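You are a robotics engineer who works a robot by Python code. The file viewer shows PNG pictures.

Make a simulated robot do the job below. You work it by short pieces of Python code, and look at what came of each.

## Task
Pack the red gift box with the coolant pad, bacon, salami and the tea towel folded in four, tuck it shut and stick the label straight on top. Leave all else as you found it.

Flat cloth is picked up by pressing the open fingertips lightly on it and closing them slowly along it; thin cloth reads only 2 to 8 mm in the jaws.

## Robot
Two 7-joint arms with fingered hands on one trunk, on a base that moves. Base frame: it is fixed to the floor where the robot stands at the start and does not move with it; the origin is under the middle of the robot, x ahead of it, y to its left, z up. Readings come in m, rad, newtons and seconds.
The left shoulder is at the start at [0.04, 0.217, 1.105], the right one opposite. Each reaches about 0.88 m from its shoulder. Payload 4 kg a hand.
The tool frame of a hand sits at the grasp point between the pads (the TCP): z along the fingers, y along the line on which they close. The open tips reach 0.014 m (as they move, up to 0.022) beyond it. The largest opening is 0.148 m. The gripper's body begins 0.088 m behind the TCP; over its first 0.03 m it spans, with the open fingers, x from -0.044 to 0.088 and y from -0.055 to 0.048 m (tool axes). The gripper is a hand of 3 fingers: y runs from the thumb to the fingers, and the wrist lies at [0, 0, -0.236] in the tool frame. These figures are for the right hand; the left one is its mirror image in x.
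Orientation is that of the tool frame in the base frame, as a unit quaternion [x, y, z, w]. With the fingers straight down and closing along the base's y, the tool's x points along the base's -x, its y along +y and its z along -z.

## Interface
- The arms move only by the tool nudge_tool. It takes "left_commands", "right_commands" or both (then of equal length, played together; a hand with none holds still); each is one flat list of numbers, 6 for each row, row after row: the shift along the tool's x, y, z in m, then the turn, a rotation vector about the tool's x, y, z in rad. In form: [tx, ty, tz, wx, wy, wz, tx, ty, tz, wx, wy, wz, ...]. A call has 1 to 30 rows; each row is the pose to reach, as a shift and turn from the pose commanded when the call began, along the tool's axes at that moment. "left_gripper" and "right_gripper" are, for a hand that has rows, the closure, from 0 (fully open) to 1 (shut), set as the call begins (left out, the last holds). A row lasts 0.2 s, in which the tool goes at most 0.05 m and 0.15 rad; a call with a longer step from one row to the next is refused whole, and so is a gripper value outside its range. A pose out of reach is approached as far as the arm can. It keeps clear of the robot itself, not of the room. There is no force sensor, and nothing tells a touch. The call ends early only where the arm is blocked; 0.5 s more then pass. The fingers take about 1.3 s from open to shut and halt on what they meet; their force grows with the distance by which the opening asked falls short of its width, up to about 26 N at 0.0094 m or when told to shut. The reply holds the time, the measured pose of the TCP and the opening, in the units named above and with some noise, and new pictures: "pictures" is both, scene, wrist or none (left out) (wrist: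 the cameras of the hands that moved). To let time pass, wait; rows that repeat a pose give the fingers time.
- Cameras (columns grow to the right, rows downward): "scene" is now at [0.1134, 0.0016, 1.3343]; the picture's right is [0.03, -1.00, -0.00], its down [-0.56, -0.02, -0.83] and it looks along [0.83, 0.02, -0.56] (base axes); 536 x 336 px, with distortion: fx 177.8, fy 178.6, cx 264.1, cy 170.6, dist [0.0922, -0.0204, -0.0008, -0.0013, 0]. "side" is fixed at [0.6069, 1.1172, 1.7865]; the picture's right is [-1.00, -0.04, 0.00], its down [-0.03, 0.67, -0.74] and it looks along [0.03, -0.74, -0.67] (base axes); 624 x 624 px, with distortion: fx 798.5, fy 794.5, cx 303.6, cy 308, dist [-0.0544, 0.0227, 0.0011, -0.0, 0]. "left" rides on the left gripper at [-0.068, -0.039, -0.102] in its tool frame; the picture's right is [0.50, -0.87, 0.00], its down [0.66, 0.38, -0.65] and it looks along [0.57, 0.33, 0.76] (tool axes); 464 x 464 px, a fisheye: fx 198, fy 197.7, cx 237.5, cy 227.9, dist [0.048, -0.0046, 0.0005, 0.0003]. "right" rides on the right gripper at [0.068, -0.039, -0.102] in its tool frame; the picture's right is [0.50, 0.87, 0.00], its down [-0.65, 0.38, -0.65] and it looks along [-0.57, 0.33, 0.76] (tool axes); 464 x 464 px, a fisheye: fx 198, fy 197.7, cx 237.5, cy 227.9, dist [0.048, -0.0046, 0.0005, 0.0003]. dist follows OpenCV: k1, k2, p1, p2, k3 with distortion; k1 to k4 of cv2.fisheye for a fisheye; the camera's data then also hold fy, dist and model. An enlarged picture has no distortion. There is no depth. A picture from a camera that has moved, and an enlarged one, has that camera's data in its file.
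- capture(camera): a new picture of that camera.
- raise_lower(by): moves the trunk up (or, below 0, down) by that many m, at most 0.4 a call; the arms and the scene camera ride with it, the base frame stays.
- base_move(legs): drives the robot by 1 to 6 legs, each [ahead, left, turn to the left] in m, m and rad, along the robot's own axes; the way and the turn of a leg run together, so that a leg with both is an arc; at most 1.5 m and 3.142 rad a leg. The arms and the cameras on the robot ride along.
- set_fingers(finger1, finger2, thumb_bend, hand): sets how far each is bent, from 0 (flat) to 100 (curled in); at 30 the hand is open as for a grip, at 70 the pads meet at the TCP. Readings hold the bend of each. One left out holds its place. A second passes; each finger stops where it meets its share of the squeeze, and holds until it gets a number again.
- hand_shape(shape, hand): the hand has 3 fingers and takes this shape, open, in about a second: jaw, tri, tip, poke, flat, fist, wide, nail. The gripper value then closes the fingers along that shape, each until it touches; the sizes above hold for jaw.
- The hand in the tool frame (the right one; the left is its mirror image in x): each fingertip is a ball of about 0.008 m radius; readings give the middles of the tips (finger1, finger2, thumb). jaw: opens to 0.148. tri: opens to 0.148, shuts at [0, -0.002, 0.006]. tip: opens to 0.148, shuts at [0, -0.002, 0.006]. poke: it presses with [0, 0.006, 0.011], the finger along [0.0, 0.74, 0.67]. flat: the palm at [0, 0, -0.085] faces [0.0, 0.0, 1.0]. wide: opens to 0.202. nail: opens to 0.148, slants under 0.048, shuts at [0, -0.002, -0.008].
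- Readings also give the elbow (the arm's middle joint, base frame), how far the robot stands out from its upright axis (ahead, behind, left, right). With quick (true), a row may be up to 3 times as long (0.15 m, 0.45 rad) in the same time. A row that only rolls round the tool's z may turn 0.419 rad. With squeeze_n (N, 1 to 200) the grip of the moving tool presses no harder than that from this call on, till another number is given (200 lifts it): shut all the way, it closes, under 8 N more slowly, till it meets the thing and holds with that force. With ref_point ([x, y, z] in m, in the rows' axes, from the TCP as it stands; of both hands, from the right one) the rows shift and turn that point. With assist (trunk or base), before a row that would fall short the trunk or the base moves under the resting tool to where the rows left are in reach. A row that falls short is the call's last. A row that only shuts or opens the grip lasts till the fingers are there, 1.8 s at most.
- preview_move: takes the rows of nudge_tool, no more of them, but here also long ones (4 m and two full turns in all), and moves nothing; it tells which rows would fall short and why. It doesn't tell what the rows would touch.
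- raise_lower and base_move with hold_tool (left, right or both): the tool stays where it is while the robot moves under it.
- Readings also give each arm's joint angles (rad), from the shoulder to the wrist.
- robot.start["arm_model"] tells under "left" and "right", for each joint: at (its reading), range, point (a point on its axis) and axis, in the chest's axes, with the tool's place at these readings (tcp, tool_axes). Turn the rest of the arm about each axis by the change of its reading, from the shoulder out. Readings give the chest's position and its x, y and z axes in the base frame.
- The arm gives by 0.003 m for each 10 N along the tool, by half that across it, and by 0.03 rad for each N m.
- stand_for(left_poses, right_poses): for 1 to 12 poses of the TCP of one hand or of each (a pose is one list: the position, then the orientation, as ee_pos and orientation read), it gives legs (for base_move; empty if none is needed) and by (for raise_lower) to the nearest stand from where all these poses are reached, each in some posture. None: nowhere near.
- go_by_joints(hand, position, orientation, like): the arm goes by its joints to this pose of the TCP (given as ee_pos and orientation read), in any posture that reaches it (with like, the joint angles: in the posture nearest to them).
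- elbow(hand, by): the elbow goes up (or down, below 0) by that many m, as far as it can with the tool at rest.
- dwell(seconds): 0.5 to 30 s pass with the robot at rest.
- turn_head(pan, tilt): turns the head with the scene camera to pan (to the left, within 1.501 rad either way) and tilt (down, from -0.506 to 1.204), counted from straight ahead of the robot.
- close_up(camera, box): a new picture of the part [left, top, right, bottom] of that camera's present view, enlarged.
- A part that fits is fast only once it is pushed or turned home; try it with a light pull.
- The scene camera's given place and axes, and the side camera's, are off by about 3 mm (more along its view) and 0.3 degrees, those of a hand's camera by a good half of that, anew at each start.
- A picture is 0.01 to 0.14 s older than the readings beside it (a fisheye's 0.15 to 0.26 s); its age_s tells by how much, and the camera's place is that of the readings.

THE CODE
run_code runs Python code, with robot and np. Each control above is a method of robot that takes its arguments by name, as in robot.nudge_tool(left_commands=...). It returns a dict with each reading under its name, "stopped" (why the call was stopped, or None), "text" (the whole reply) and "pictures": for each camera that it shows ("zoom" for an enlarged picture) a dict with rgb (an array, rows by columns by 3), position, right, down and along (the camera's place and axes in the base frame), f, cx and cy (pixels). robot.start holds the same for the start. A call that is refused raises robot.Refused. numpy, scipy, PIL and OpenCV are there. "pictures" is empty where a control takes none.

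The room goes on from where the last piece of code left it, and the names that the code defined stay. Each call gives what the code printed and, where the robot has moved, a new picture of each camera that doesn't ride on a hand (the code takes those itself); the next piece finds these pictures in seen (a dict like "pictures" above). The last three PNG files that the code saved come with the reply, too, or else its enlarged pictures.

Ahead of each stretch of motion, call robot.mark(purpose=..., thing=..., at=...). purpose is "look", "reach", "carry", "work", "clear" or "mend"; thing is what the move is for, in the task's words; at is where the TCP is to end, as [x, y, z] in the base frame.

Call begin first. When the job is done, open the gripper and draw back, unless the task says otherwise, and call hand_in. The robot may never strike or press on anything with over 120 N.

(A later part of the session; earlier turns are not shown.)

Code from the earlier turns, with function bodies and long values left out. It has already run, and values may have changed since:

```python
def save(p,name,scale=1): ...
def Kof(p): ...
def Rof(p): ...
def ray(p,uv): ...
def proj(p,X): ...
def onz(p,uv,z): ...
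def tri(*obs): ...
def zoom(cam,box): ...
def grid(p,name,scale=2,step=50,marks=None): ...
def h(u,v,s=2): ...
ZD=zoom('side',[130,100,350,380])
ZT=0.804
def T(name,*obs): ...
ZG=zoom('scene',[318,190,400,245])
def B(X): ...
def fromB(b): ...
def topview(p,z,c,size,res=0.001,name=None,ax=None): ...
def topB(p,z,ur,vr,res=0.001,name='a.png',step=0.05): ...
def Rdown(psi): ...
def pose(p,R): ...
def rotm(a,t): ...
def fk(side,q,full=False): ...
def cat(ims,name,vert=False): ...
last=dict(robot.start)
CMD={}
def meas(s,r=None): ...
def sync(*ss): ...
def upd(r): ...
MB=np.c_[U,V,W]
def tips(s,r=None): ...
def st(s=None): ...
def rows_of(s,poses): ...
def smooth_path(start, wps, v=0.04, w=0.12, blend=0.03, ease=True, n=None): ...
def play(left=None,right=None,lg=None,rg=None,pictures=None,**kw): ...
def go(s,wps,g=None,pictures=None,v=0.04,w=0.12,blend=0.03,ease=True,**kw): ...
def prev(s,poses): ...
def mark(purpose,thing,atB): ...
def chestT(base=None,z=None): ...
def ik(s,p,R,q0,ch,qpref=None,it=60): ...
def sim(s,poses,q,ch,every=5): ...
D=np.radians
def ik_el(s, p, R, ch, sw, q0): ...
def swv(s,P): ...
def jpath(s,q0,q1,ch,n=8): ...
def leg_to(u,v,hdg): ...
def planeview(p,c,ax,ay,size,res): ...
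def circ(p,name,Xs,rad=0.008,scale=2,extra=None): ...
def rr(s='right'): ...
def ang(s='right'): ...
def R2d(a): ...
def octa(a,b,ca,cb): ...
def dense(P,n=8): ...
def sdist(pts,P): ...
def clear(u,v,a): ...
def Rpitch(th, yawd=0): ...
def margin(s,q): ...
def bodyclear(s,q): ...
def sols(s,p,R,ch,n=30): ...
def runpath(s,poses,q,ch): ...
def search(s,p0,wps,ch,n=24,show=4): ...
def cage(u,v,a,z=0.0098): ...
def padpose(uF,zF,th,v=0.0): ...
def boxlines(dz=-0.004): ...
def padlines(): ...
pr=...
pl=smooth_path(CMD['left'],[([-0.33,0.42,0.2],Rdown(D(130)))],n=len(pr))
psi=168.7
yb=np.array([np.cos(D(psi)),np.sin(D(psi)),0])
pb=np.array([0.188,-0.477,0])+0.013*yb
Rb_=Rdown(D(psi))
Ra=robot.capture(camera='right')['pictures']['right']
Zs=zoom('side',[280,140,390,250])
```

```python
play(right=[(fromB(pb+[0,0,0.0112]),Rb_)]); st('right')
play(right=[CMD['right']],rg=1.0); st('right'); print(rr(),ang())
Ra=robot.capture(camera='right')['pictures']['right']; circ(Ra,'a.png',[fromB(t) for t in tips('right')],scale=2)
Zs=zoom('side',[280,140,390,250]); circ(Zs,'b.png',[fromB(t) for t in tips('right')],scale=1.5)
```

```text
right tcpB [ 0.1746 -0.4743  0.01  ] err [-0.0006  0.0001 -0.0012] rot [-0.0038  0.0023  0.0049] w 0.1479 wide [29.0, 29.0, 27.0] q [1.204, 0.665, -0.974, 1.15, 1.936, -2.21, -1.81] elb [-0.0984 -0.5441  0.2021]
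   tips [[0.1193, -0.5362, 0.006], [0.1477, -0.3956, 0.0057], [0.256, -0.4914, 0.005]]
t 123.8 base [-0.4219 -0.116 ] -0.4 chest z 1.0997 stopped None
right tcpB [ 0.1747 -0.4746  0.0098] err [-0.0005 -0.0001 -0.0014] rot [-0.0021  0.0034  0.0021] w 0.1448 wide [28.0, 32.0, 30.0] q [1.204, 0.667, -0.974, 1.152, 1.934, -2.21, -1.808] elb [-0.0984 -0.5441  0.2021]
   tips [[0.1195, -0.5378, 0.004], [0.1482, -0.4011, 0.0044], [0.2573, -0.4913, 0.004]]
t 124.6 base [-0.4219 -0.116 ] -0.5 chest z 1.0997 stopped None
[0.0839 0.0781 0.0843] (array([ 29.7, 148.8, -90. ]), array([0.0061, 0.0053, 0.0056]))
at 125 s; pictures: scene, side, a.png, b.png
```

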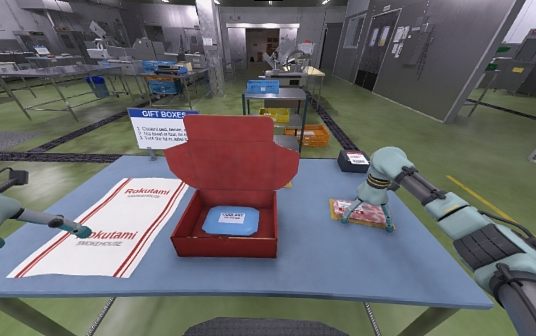

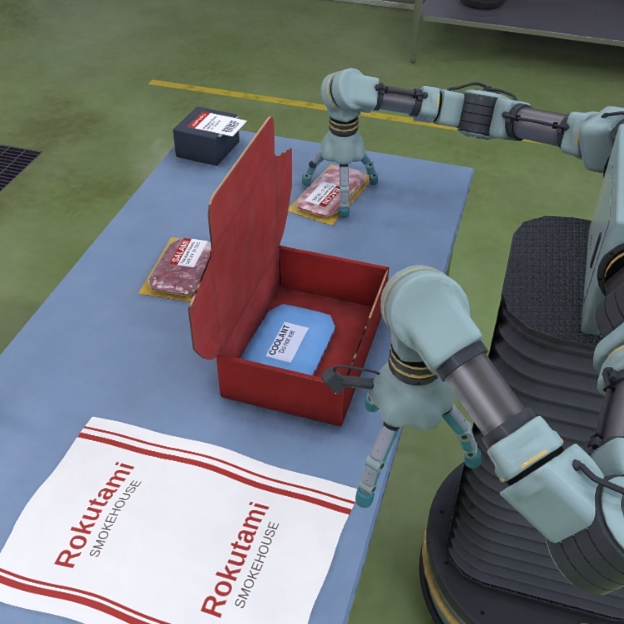

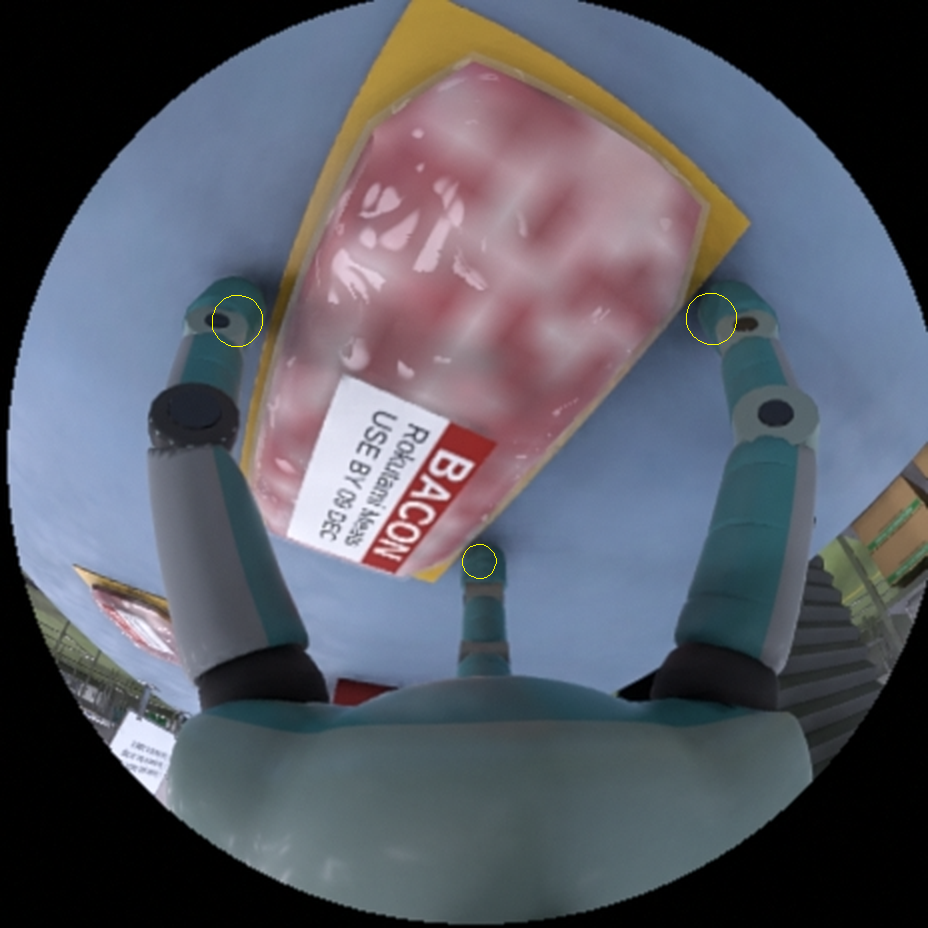

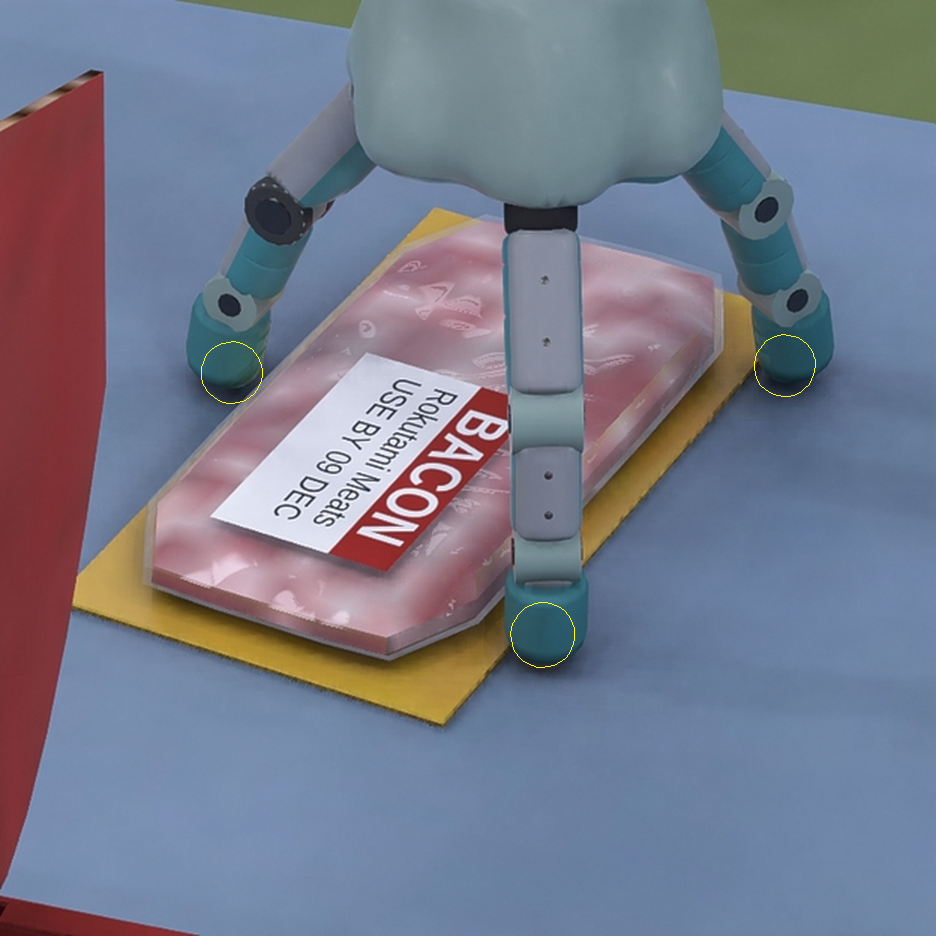

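```python
play(right=[(fromB(pb+[0,0,0.0138]),Rb_)]*5); st('right'); print(rr(),ang())
Ra=robot.capture(camera='right')['pictures']['right']; circ(Ra,'a.png',[fromB(t) for t in tips('right')],scale=2)
Zs=zoom('side',[280,140,390,250]); circ(Zs,'b.png',[fromB(t) for t in tips('right')],scale=1.5)
```

```text
right tcpB [ 0.1736 -0.4763  0.0133] err [-0.0016 -0.0019 -0.0005] rot [-0.0091  0.0108 -0.0041] w 0.131 wide [39.0, 43.0, 32.0] q [1.216, 0.661, -0.981, 1.14, 1.95, -2.229, -1.806] elb [-0.0969 -0.54    0.2115]
   tips [[0.1255, -0.5191, 0.0048], [0.1424, -0.4257, 0.0067], [0.2546, -0.4917, 0.0075]]
t 126.0 base [-0.4219 -0.116 ] -0.5 chest z 1.0998 stopped None
[0.0642 0.0595 0.0825] (array([ 37.3, 137.4, -90.3]), array([0.0094, 0.0065, 0.005 ]))
at 126 s; pictures: scene, side, a.png, b.png
```

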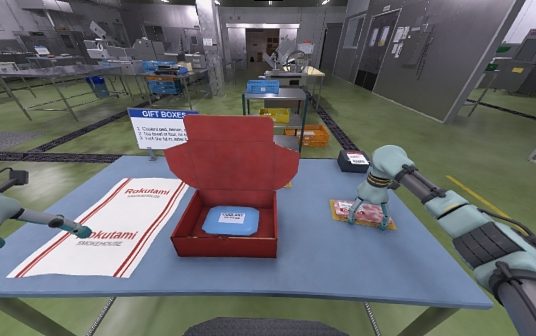

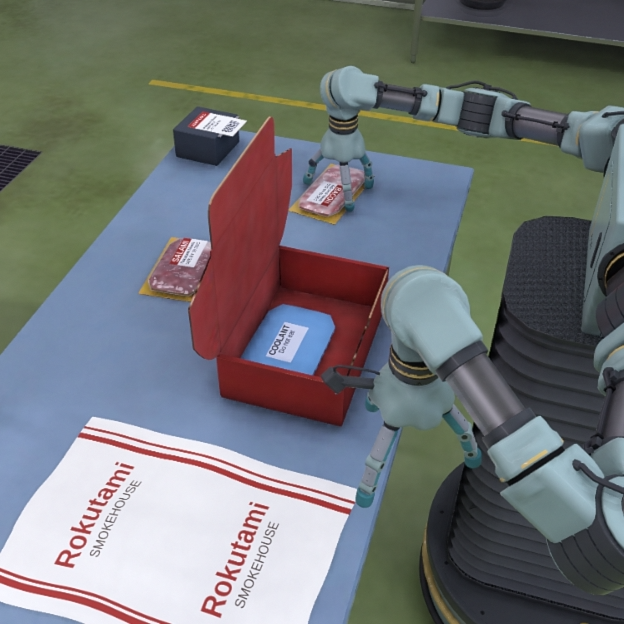

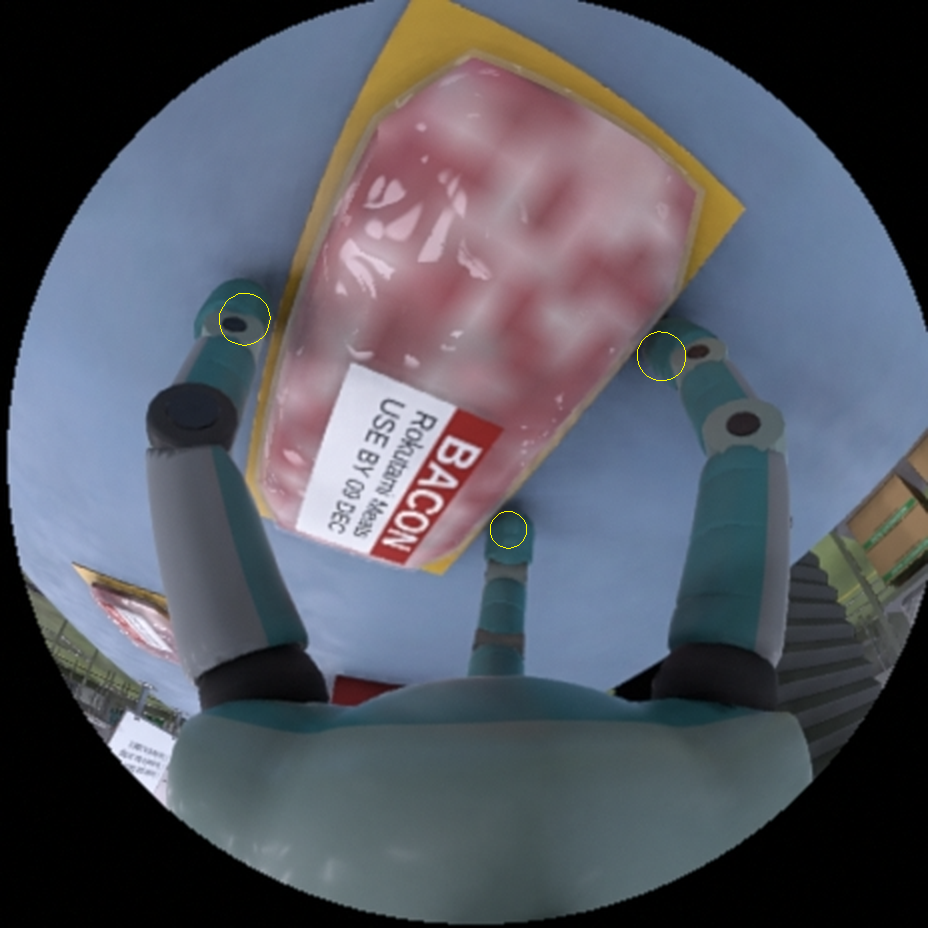

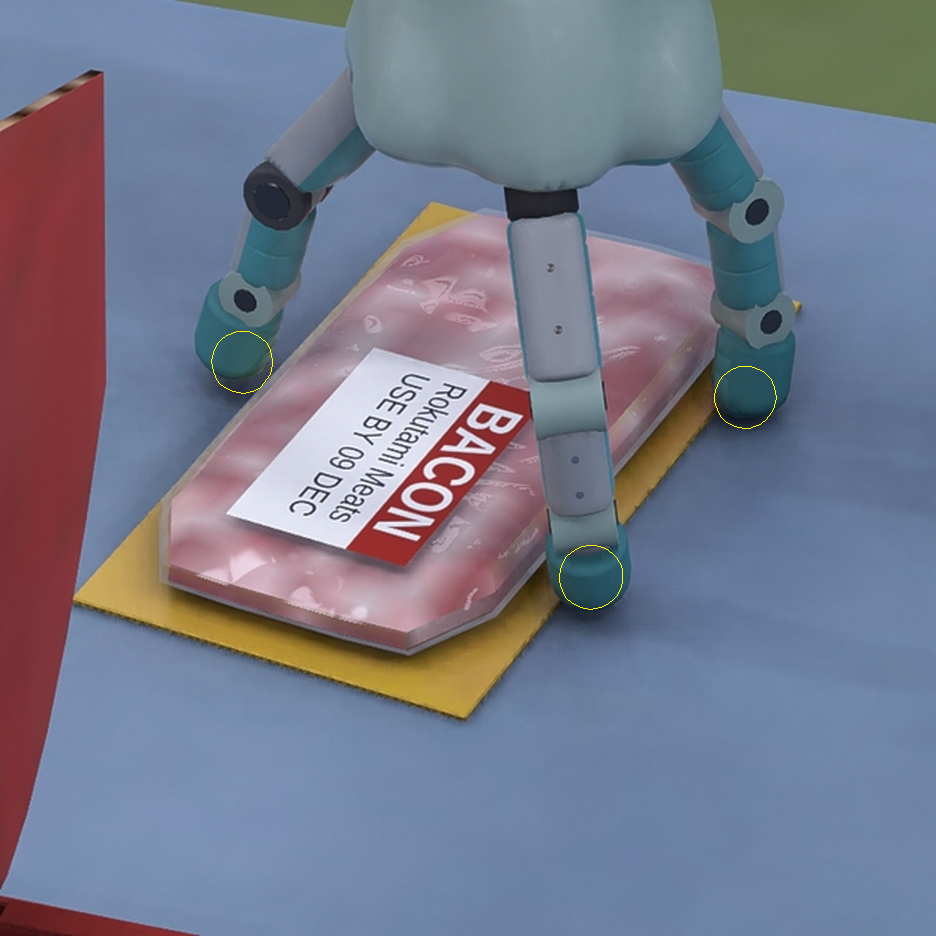

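```python
mark('carry','bacon',[0.112,0,0.03])
go('right',[(pb+[0,0,0.045],Rb_)],v=0.01); st('right'); print(rr(),ang())
Ra=robot.capture(camera='right')['pictures']['right']; circ(Ra,'a.png',[fromB(t) for t in tips('right')],scale=2)
Zs=zoom('side',[280,130,390,240]); circ(Zs,'b.png',[fromB(t) for t in tips('right')],scale=1.5)
```

```text
right tcpB [ 0.1739 -0.4747  0.0428] err [-0.0013 -0.0002 -0.0022] rot [-0.0045 -0.0004 -0.0051] w 0.13 wide [42.0, 43.0, 33.0] q [1.276, 0.677, -1.002, 1.162, 2.032, -2.285, -1.751] elb [-0.0946 -0.5468  0.2274]
   tips [[0.1287, -0.514, 0.0324], [0.1459, -0.4246, 0.0354], [0.2574, -0.491, 0.0381]]
t 127.7 base [-0.4219 -0.116 ] -0.5 chest z 1.0998 stopped None
[0.0599 0.0573 0.0851] (array([ 37.9, 139.8, -89.9]), array([0.0105, 0.0076, 0.0043]))
at 128 s; pictures: scene, side, a.png, b.png
```

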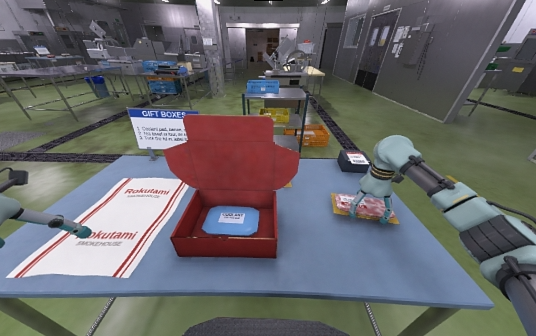

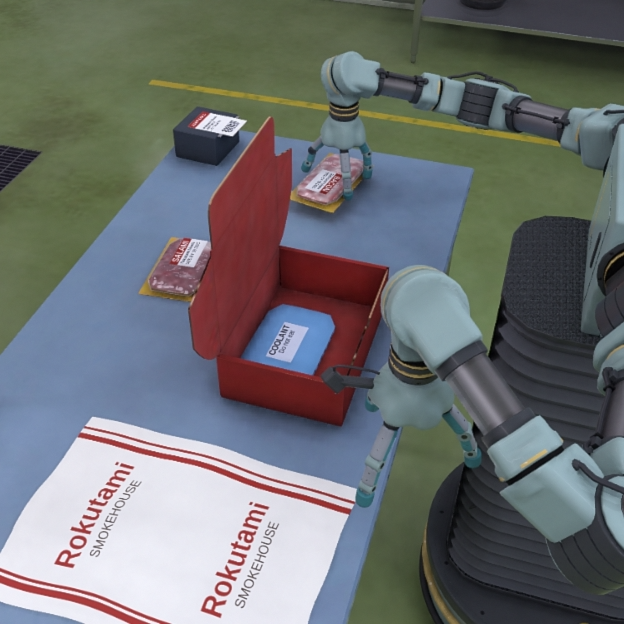

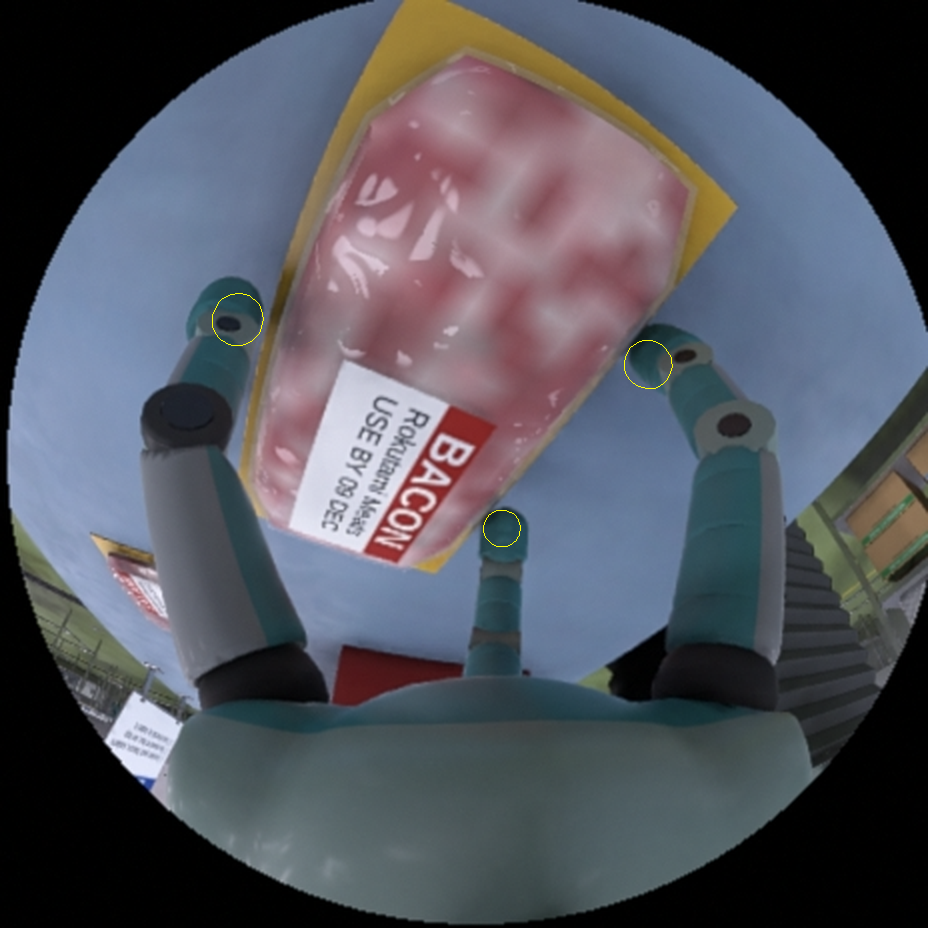

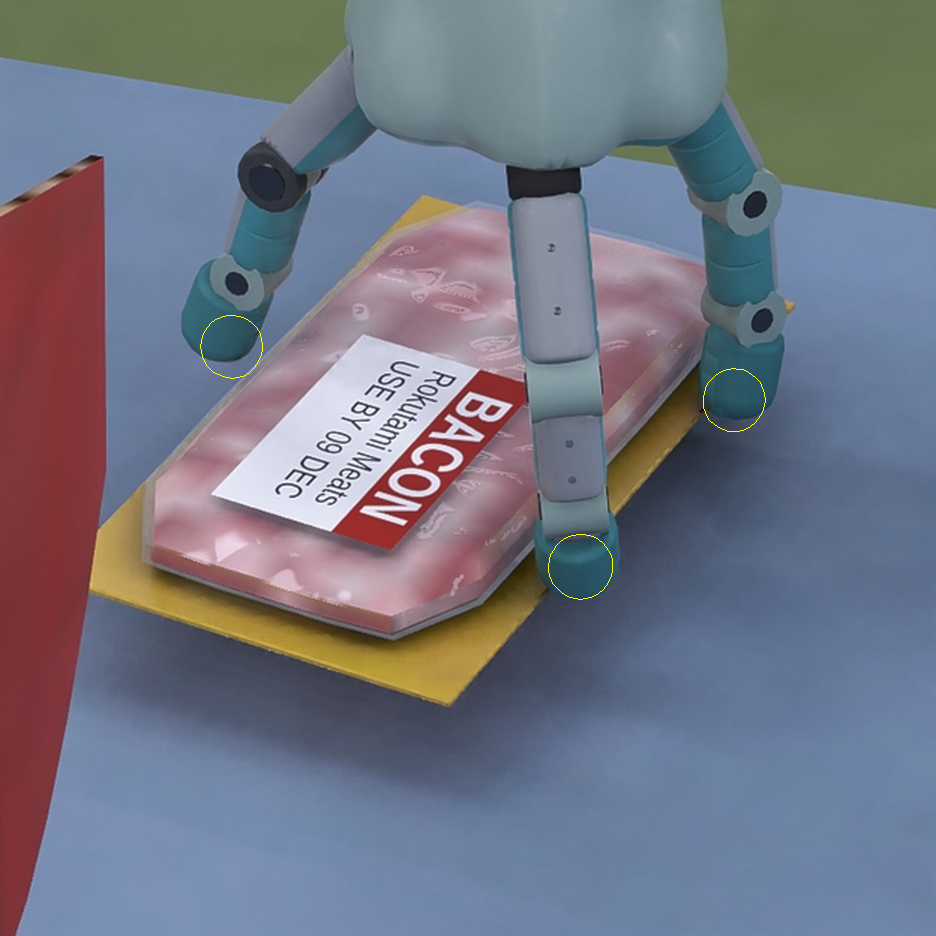

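```python
p,R=meas('right'); zc=B(p)[2]-0.0155
cs=np.array([B(onz(Ra,h(*uv),ZT+zc+0.001)) for uv in [(737,206),(436,572),(243,497)]]); print(cs)
ctr=(cs[0]+cs[2])/2; d=cs[0]-cs[1]; yawb=np.degrees(np.arctan2(d[1],d[0]))+90; print(ctr,yawb,np.linalg.norm(d),np.linalg.norm(cs[1]-cs[2]))
rel=R.T@(fromB(ctr)-p); print('centre in tool',rel)
psi2=psi-yawb; print(psi2)
Rp=Rdown(D(psi2)); tp=np.array([0.101,0.006,0])
tp[1]=0.006-(MB.T@Rp@rel)[1]; print(tp,tp+MB.T@Rp@rel)
pp=smooth_path(CMD['right'],[([0.15,-0.43,0.125],Rdown(D(171))),([0.085,-0.27,0.155],Rdown(D(176))),([0.092,tp[1]-0.02,0.15],Rp),(tp+[-0.003,0,0.085],Rp)],v=0.035,blend=0.04)
sim('right',pp+smooth_path(pp[-1],[(tp+[0,0,0.028],Rp)]),last['right_joint angles'],chestT(),4)
mark('carry','bacon',tp+[0,0,0.03])
r=play(right=pp,pictures='wrist'); st('right'); print(rr())
Ra=r['pictures']['right']; circ(Ra,'a.png',[],extra=boxlines())
Zs=zoom('side',[210,200,400,390]); grid(Zs,'b.png',1.5)
```

```text
[[ 0.1266 -0.5728  0.0283]
 [ 0.1613 -0.3696  0.0283]
 [ 0.2645 -0.3941  0.0283]]
[ 0.1956 -0.4834  0.0283] -9.69716670722832 0.20607297846296657 0.1060872505434847
centre in tool [ 0.0044 -0.023   0.0144]
178.3971667072283
[0.101  0.0111 0.    ] [ 0.1239  0.006  -0.0144]
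0 [ 0.172 -0.469  0.055] [ 1.3   0.67 -1.01  1.16  2.06 -2.3  -1.73] err 0.000 elb [-0.09 -0.54  0.23]
4 [ 0.135 -0.393  0.132] [ 1.49  0.69 -1.2   1.44  2.38 -2.41 -1.37] err 0.000 elb [-0.08 -0.54  0.28]
8 [ 0.089 -0.272  0.153] [ 1.6   0.54 -1.31  1.65  2.48 -2.33 -1.1 ] err 0.000 elb [-0.06 -0.5   0.31]
12 [ 0.088 -0.142  0.153] [ 1.62  0.23 -1.34  1.48  2.43 -2.28 -1.  ] err 0.000 elb [-0.02 -0.39  0.32]
16 [ 0.092 -0.015  0.143] [ 1.61 -0.13 -1.33  1.12  2.32 -2.26 -1.06] err 0.000 elb [-0.03 -0.26  0.32]
20 [0.099 0.011 0.075] [ 1.47 -0.21 -1.31  1.01  2.1  -2.18 -1.17] err 0.000 elb [-0.03 -0.23  0.27]
23 [0.101 0.011 0.028] [ 1.37 -0.21 -1.31  0.99  1.97 -2.11 -1.24] err 0.000 elb [-0.04 -0.23  0.24]
right tcpB [0.096  0.0079 0.0819] err [-0.002  -0.0031 -0.0031] rot [-0.0012  0.0016 -0.0029] w 0.1287 wide [41.0, 44.0, 33.0] q [1.494, -0.187, -1.342, 1.065, 2.138, -2.168, -1.138] elb [-0.0319 -0.2432  0.2776]
   tips [[0.06, -0.04, 0.0713], [0.0617, 0.0516, 0.0737], [0.1818, 0.006, 0.0782]]
t 133.0 base [-0.4219 -0.116 ] -0.5 chest z 1.1011 stopped None
[0.0599 0.0555 0.0858]
at 133 s; pictures: scene, side, a.png, b.png
```

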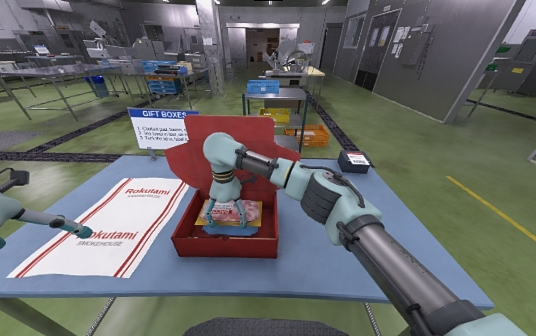

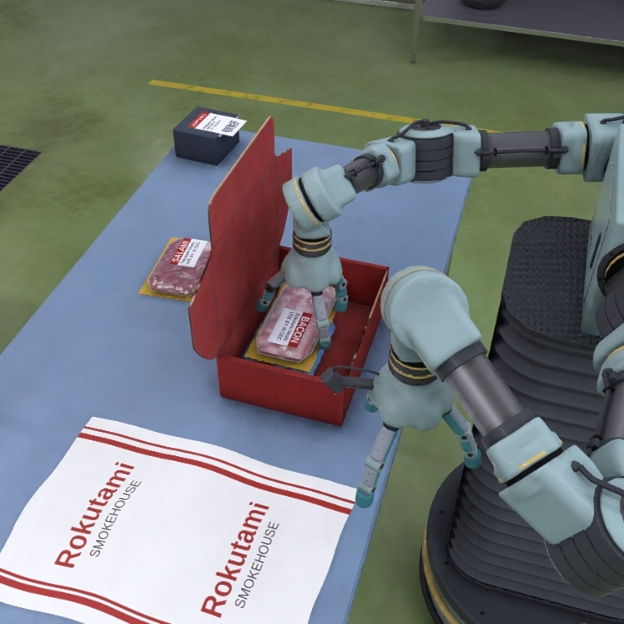

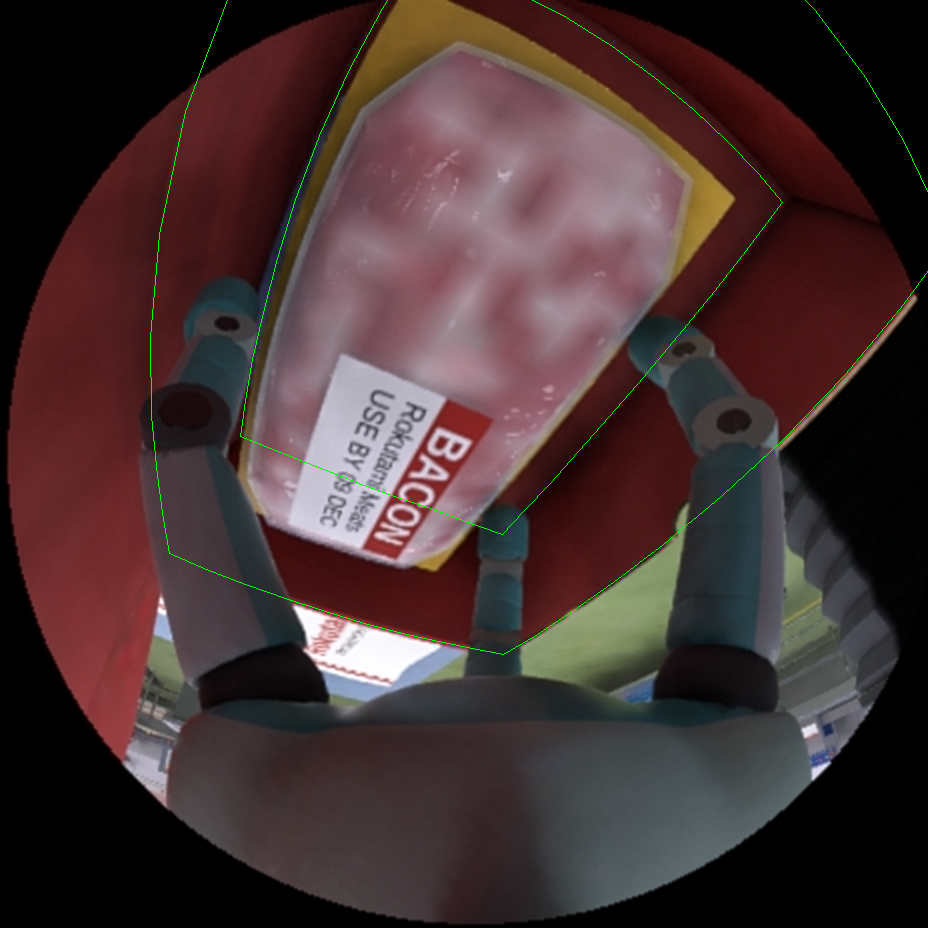

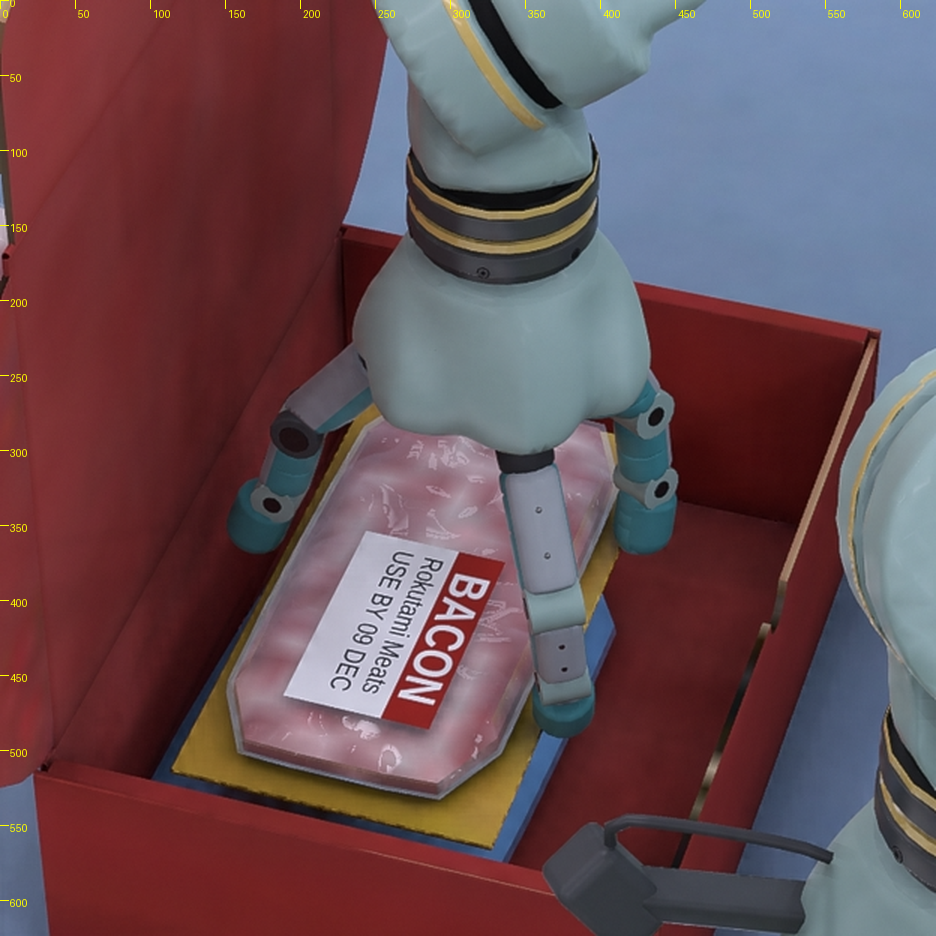

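```python
tq=np.array([0.099,0.011,0.030])
go('right',[(tq,Rp)],v=0.018); st('right')
mark('clear','bacon',[0.085,-0.03,0.15])
play(right=[(fromB(tq+[-0.002,0,0]),Rp),(fromB(tq+[-0.004,0,0]),Rp),(fromB(tq+[-0.004,0,0]),Rp)],rg=0.17); st('right'); print(rr())
r=go('right',[(tq+[-0.005,0,0.05],Rp)],v=0.02,pictures='wrist'); st('right')
Ra=r['pictures']['right']; circ(Ra,'a.png',[],extra=boxlines())
Zs=zoom('side',[210,220,400,410]); grid(Zs,'b.png',1.5)
```

```text
right tcpB [0.0978 0.0114 0.0332] err [-0.0012  0.0004  0.0032] rot [ 0.0044  0.0008 -0.0029] w 0.1287 wide [41.0, 44.0, 33.0] q [1.396, -0.194, -1.349, 1.045, 2.002, -2.098, -1.204] elb [-0.0354 -0.2383  0.2438]
   tips [[0.0618, -0.0365, 0.0224], [0.0635, 0.0551, 0.0248], [0.1836, 0.0095, 0.03]]
t 134.6 base [-0.4219 -0.116 ] -0.5 chest z 1.1009 stopped None
right tcpB [0.0929 0.0108 0.0275] err [-0.0021 -0.0002 -0.0025] rot [ 0.0044  0.0008 -0.0029] w 0.1553 wide [24.0, 26.0, 31.0] q [1.374, -0.188, -1.333, 1.075, 1.986, -2.117, -1.176] elb [-0.0338 -0.2421  0.2372]
   tips [[0.0442, -0.0645, 0.0271], [0.05, 0.0872, 0.0246], [0.1901, 0.0088, 0.0309]]
t 135.7 base [-0.4219 -0.116 ] -0.5 chest z 1.1009 stopped None
[0.0897 0.0876 0.0972]
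right tcpB [0.093  0.0102 0.0781] err [-0.001  -0.0008 -0.0019] rot [ 0.0032  0.0024 -0.0013] w 0.1677 wide [22.0, 22.0, 15.0] q [1.477, -0.188, -1.325, 1.079, 2.122, -2.183, -1.119] elb [-0.0302 -0.2396  0.2712]
   tips [[0.0439, -0.0683, 0.0776], [0.0488, 0.0902, 0.0774], [0.1854, 0.0081, 0.0785]]
t 137.3 base [-0.4219 -0.116 ] -0.5 chest z 1.1009 stopped None
at 137 s; pictures: scene, side, a.png, b.png
```

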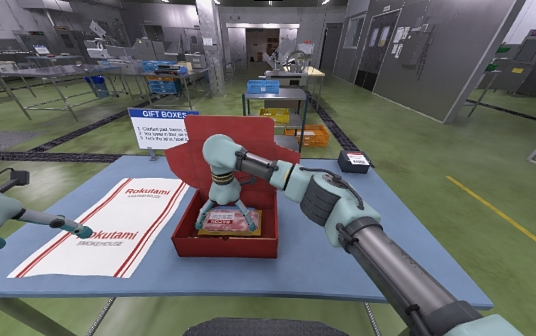

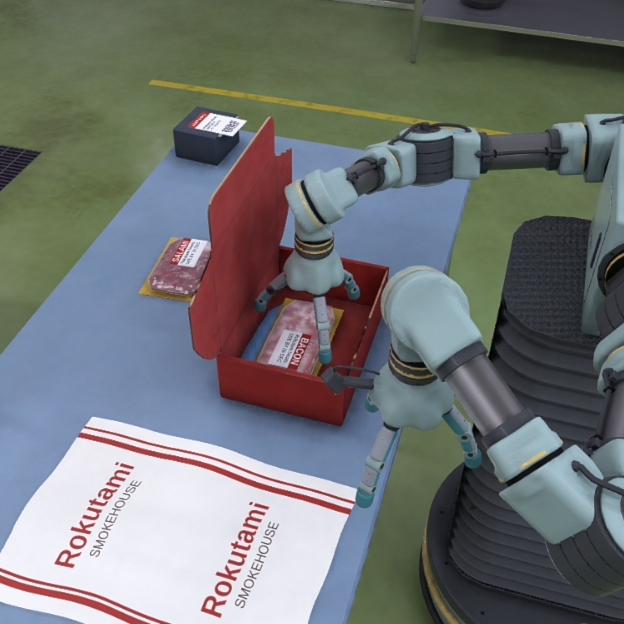

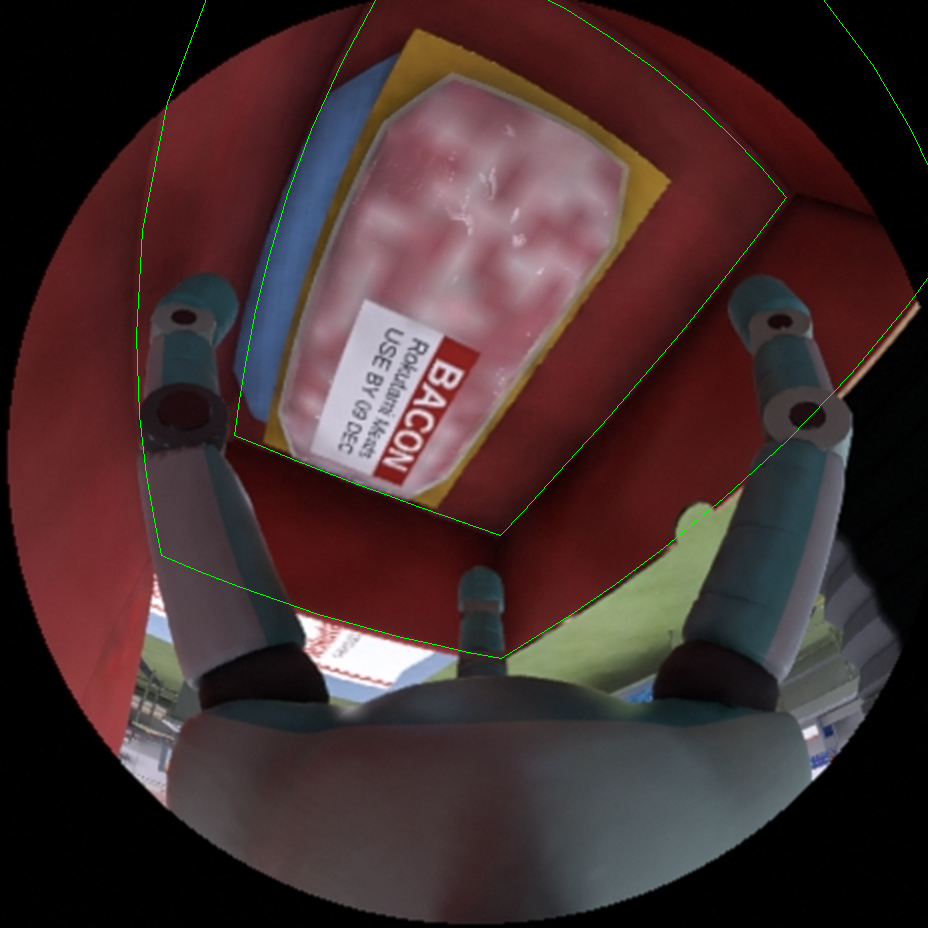

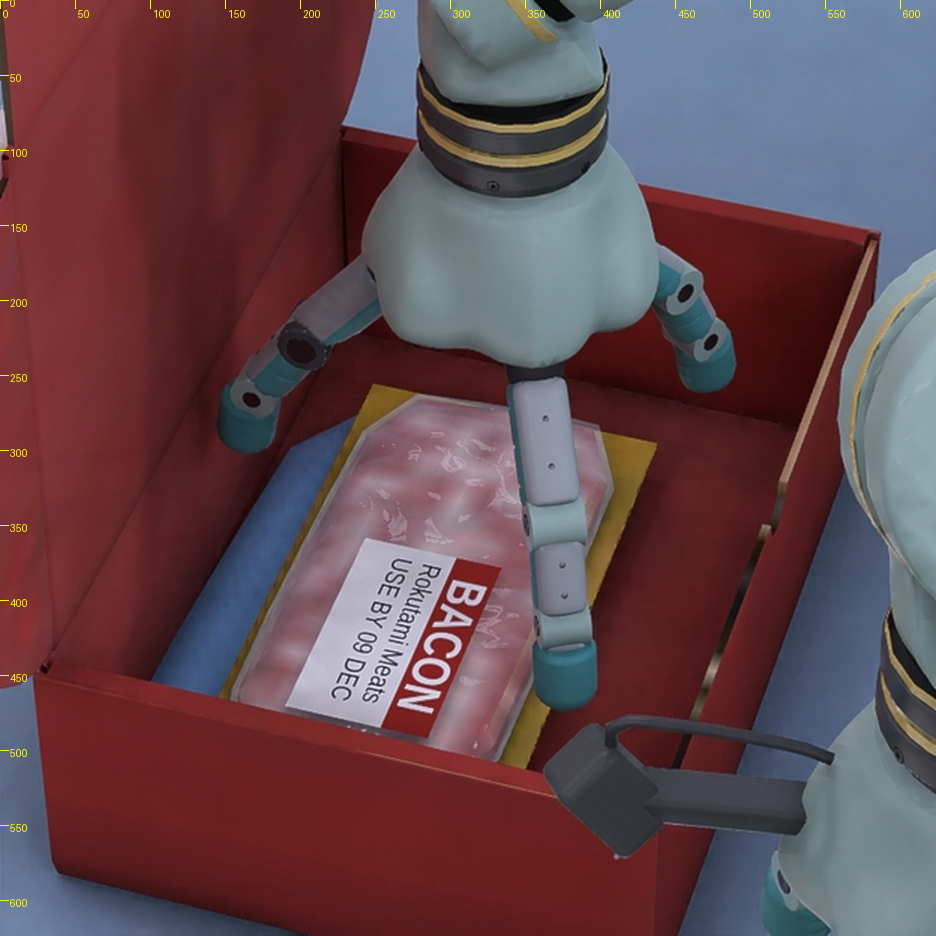

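```python
for a,b in [((416,29),(373,385)),((670,181),(657,443))]:
    X,e=tri((Ra,h(*a)),(Zs,h(*b,1.5))); print(B(X),e)
cs=np.array([B(onz(Ra,h(*uv),ZT+0.013)) for uv in [(416,29),(670,181),(436,507),(264,445)]]); print(cs,cs.mean(0))
lidpts=np.array([[0.205,v,z] for v,z in [(-0.2205,0.18),(-0.2205,0.205),(-0.2205,0.23),(-0.2205,0.255),(-0.19,0.268),(-0.16,0.282),(-0.137,0.292),(-0.13,0.33),(-0.125,0.365),(-0.19,0.13)]])
def armclear(s,q,ch,pts):
    t,Rc,P,A=fk(s,q,True); cp,cR=ch
    L=np.concatenate([np.linspace(P[1],P[2],3),np.linspace(P[2],P[3],8),np.linspace(P[3],P[4],3),np.linspace(P[4],P[5],8),np.linspace(P[5],t,8)])
    L=np.array([B(cp+cR@x) for x in L]); return np.linalg.norm(L[:,None]-pts[None],axis=2).min()
q=np.array(last['right_joint angles'])
p1=smooth_path(CMD['right'],[([0.085,0.0,0.15],Rp),([0.07,-0.28,0.15],Rdown(D(140))),([0.18,-0.46,0.09],Rdown(D(110)))],v=0.045,blend=0.05)
q=sim('right',p1,q,chestT(),6)
for A1 in [(-0.358,-0.30,52),(-0.355,-0.34,58)]:
    q2=q.copy()
    for a in np.linspace(0,1,15):
        ch=chestT((-0.422+a*(A1[0]+0.422),-0.116+a*(A1[1]+0.116),a*A1[2])); q2,e,P=ik('right',*p1[-1],q2,ch)
    print(A1,q2.round(2),e,P[1],P[3])
    p2=smooth_path(p1[-1],[([0.37,-0.34,0.07],Rdown(D(100))),([0.395,-0.16,0.06],Rdown(D(94.5))),([0.395,-0.16,0.014],Rdown(D(94.5)))])
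    for i,(p,R) in enumerate(p2):
        q2,e,P=ik('right',p,R,q2,ch)
        if i%3==0 or i==len(p2)-1: print('  ',B(p).round(2),q2.round(2),round(e,4),P[3].round(2),round(armclear('right',q2,ch,lidpts),3))
```

```text
[ 0.1754 -0.0968  0.0175] [0.001, 0.001]
[ 0.0657 -0.0957  0.0198] [0.0007, 0.0007]
[[ 0.1756 -0.0979  0.013 ]
 [ 0.0624 -0.0977  0.013 ]
 [ 0.0629  0.1179  0.013 ]
 [ 0.1757  0.121   0.013 ]] [0.1192 0.0108 0.013 ]
0 [0.092 0.009 0.095] [ 1.51 -0.19 -1.32  1.06  2.16 -2.2  -1.12] err 0.000 elb [-0.03 -0.24  0.28]
6 [ 0.075 -0.192  0.15 ] [ 1.66  0.38 -1.42  1.64  2.43 -2.17 -0.63] err 0.000 elb [-0.04 -0.44  0.33]
12 [ 0.156 -0.421  0.103] [ 1.55  0.71 -1.39  1.31  2.25 -2.14 -0.7 ] err 0.000 elb [-0.09 -0.55  0.3 ]
14 [ 0.18 -0.46  0.09] [ 1.52  0.69 -1.36  1.12  2.19 -2.12 -0.78] err 0.000 elb [-0.08 -0.54  0.29]
(-0.358, -0.3, 52) [ 1.52  1.95 -1.44  2.21  2.3  -2.   -0.09] 4.546181897302427e-06 [-0.1657 -0.4044  0.2979] [ 0.0451 -0.704   0.3072]
   [ 0.19 -0.45  0.09] [ 1.52  1.91 -1.44  2.17  2.29 -1.99 -0.08] 0.0 [ 0.06 -0.7   0.31] 0.233
   [ 0.28 -0.4   0.08] [ 1.51  1.66 -1.46  1.84  2.24 -1.98 -0.09] 0.0 [ 0.12 -0.63  0.3 ] 0.192
   [ 0.37 -0.34  0.07] [ 1.5   1.37 -1.46  1.38  2.2  -1.97 -0.18] 0.0 [ 0.17 -0.54  0.29] 0.199
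   [ 0.39 -0.23  0.06] [ 1.52  1.08 -1.48  1.12  2.17 -1.96 -0.1 ] 0.0 [ 0.2  -0.44  0.29] 0.157
   [ 0.39 -0.16  0.03] [ 1.46  0.86 -1.47  0.84  2.1  -1.87 -0.16] 0.0 [ 0.2  -0.36  0.27] 0.11
   [ 0.4  -0.16  0.01] [ 1.43  0.85 -1.46  0.83  2.08 -1.84 -0.18] 0.0002 [ 0.2  -0.36  0.27] 0.109
(-0.355, -0.34, 58) [ 1.52  2.02 -1.44  2.27  2.3  -1.99  0.01] 4.797822557651631e-06 [-0.1528 -0.4237  0.2979] [ 0.0686 -0.7156  0.3078]
   [ 0.19 -0.45  0.09] [ 1.52  1.98 -1.45  2.23  2.29 -1.99  0.01] 0.0002 [ 0.08 -0.71  0.31] 0.233
   [ 0.28 -0.4   0.08] [ 1.52  1.73 -1.47  1.89  2.24 -1.97 -0.01] 0.0 [ 0.14 -0.64  0.3 ] 0.192
   [ 0.37 -0.34  0.07] [ 1.52  1.46 -1.49  1.44  2.2  -1.96 -0.11] 0.0 [ 0.19 -0.55  0.3 ] 0.199
   [ 0.39 -0.23  0.06] [ 1.52  1.16 -1.49  1.16  2.18 -1.95 -0.04] 0.0 [ 0.21 -0.45  0.29] 0.163
   [ 0.39 -0.16  0.03] [ 1.46  0.94 -1.48  0.88  2.11 -1.86 -0.11] 0.0 [ 0.21 -0.37  0.28] 0.12
   [ 0.4  -0.16  0.01] [ 1.43  0.94 -1.48  0.87  2.09 -1.82 -0.13] 0.0002 [ 0.21 -0.37  0.27] 0.119
at 137 s; pictures: none, as the robot has not moved
```

```python
mark('reach','salami',[0.395,-0.16,0.014])
play(right=p1); st('right')
r=upd(robot.base_move(legs=[leg_to(-0.358,-0.315,54)],hold_tool='right')); sync(); st()
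p2=smooth_path(CMD['right'],[([0.375,-0.34,0.075],Rdown(D(100))),([0.395,-0.165,0.07],Rdown(D(94.5)))],blend=0.05)
q2=np.array(last['right_joint angles'])
for p,R in p2: q2,e,P=ik('right',p,R,q2,chestT())
print(q2,e,armclear('right',q2,chestT(),lidpts))
if e<0.002 and armclear('right',q2,chestT(),lidpts)>0.095:
    r=play(right=p2,pictures='wrist'); st('right')
    Ra=r['pictures']['right']; grid(Ra,'a.png'); topB(Ra,-0.003,(0.28,0.52),(-0.28,0.0),0.0004,'b.png',0.02)
```

```text
right tcpB [ 0.1789 -0.4602  0.0897] err [-0.0011 -0.0002 -0.0003] rot [ 0.0022 -0.0039 -0.0037] w 0.1678 wide [22.0, 22.0, 15.0] q [1.546, 0.707, -1.41, 1.162, 2.203, -2.084, -0.775] elb [-0.0877 -0.5523  0.2965]
   tips [[0.0878, -0.4437, 0.0888], [0.2367, -0.3895, 0.0895], [0.2111, -0.5469, 0.09]]
t 141.6 base [-0.4219 -0.116 ] -0.5 chest z 1.1001 stopped None
left tcpB [-0.5455  0.1883  0.2012] err [0. 0. 0.] rot [0. 0. 0.] w 0.148 jaw [30.0, 30.0, 30.0] q [2.033, 1.515, -1.534, 2.11, -2.346, 2.606, -1.283] elb [-0.7807  0.0844  0.3209]
   tips [[-0.592, 0.2554, 0.1952], [-0.5813, 0.1145, 0.1951], [-0.4636, 0.1953, 0.195]]
right tcpB [ 0.1791 -0.4578  0.0885] err [0. 0. 0.] rot [0. 0. 0.] w 0.1678 wide [22.0, 22.0, 15.0] q [1.517, 1.981, -1.428, 2.251, 2.302, -1.995, -0.045] elb [ 0.0565 -0.708   0.3058]
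   tips [[0.0879, -0.4417, 0.0875], [0.2366, -0.3869, 0.0882], [0.2116, -0.5443, 0.089]]
t 149.8 base [-0.3606 -0.322 ] 54.6 chest z 1.0994 stopped None
[ 1.5361  0.9087 -1.4544  0.8876  2.157  -1.9933 -0.0652] 7.185259697381102e-06 0.12550737371227771
right tcpB [ 0.3952 -0.1659  0.0696] err [ 0.0002 -0.0009 -0.0004] rot [ 0.0027  0.0078 -0.0039] w 0.1678 wide [22.0, 22.0, 15.0] q [1.506, 0.923, -1.386, 0.92, 2.143, -2.033, -0.035] elb [ 0.2053 -0.3738  0.2863]
   tips [[0.3118, -0.1256, 0.0696], [0.4698, -0.1132, 0.0685], [0.4031, -0.258, 0.0699]]
t 152.8 base [-0.3607 -0.3219] 54.6 chest z 1.1022 stopped None
at 153 s; pictures: scene, side, a.png, b.png
```

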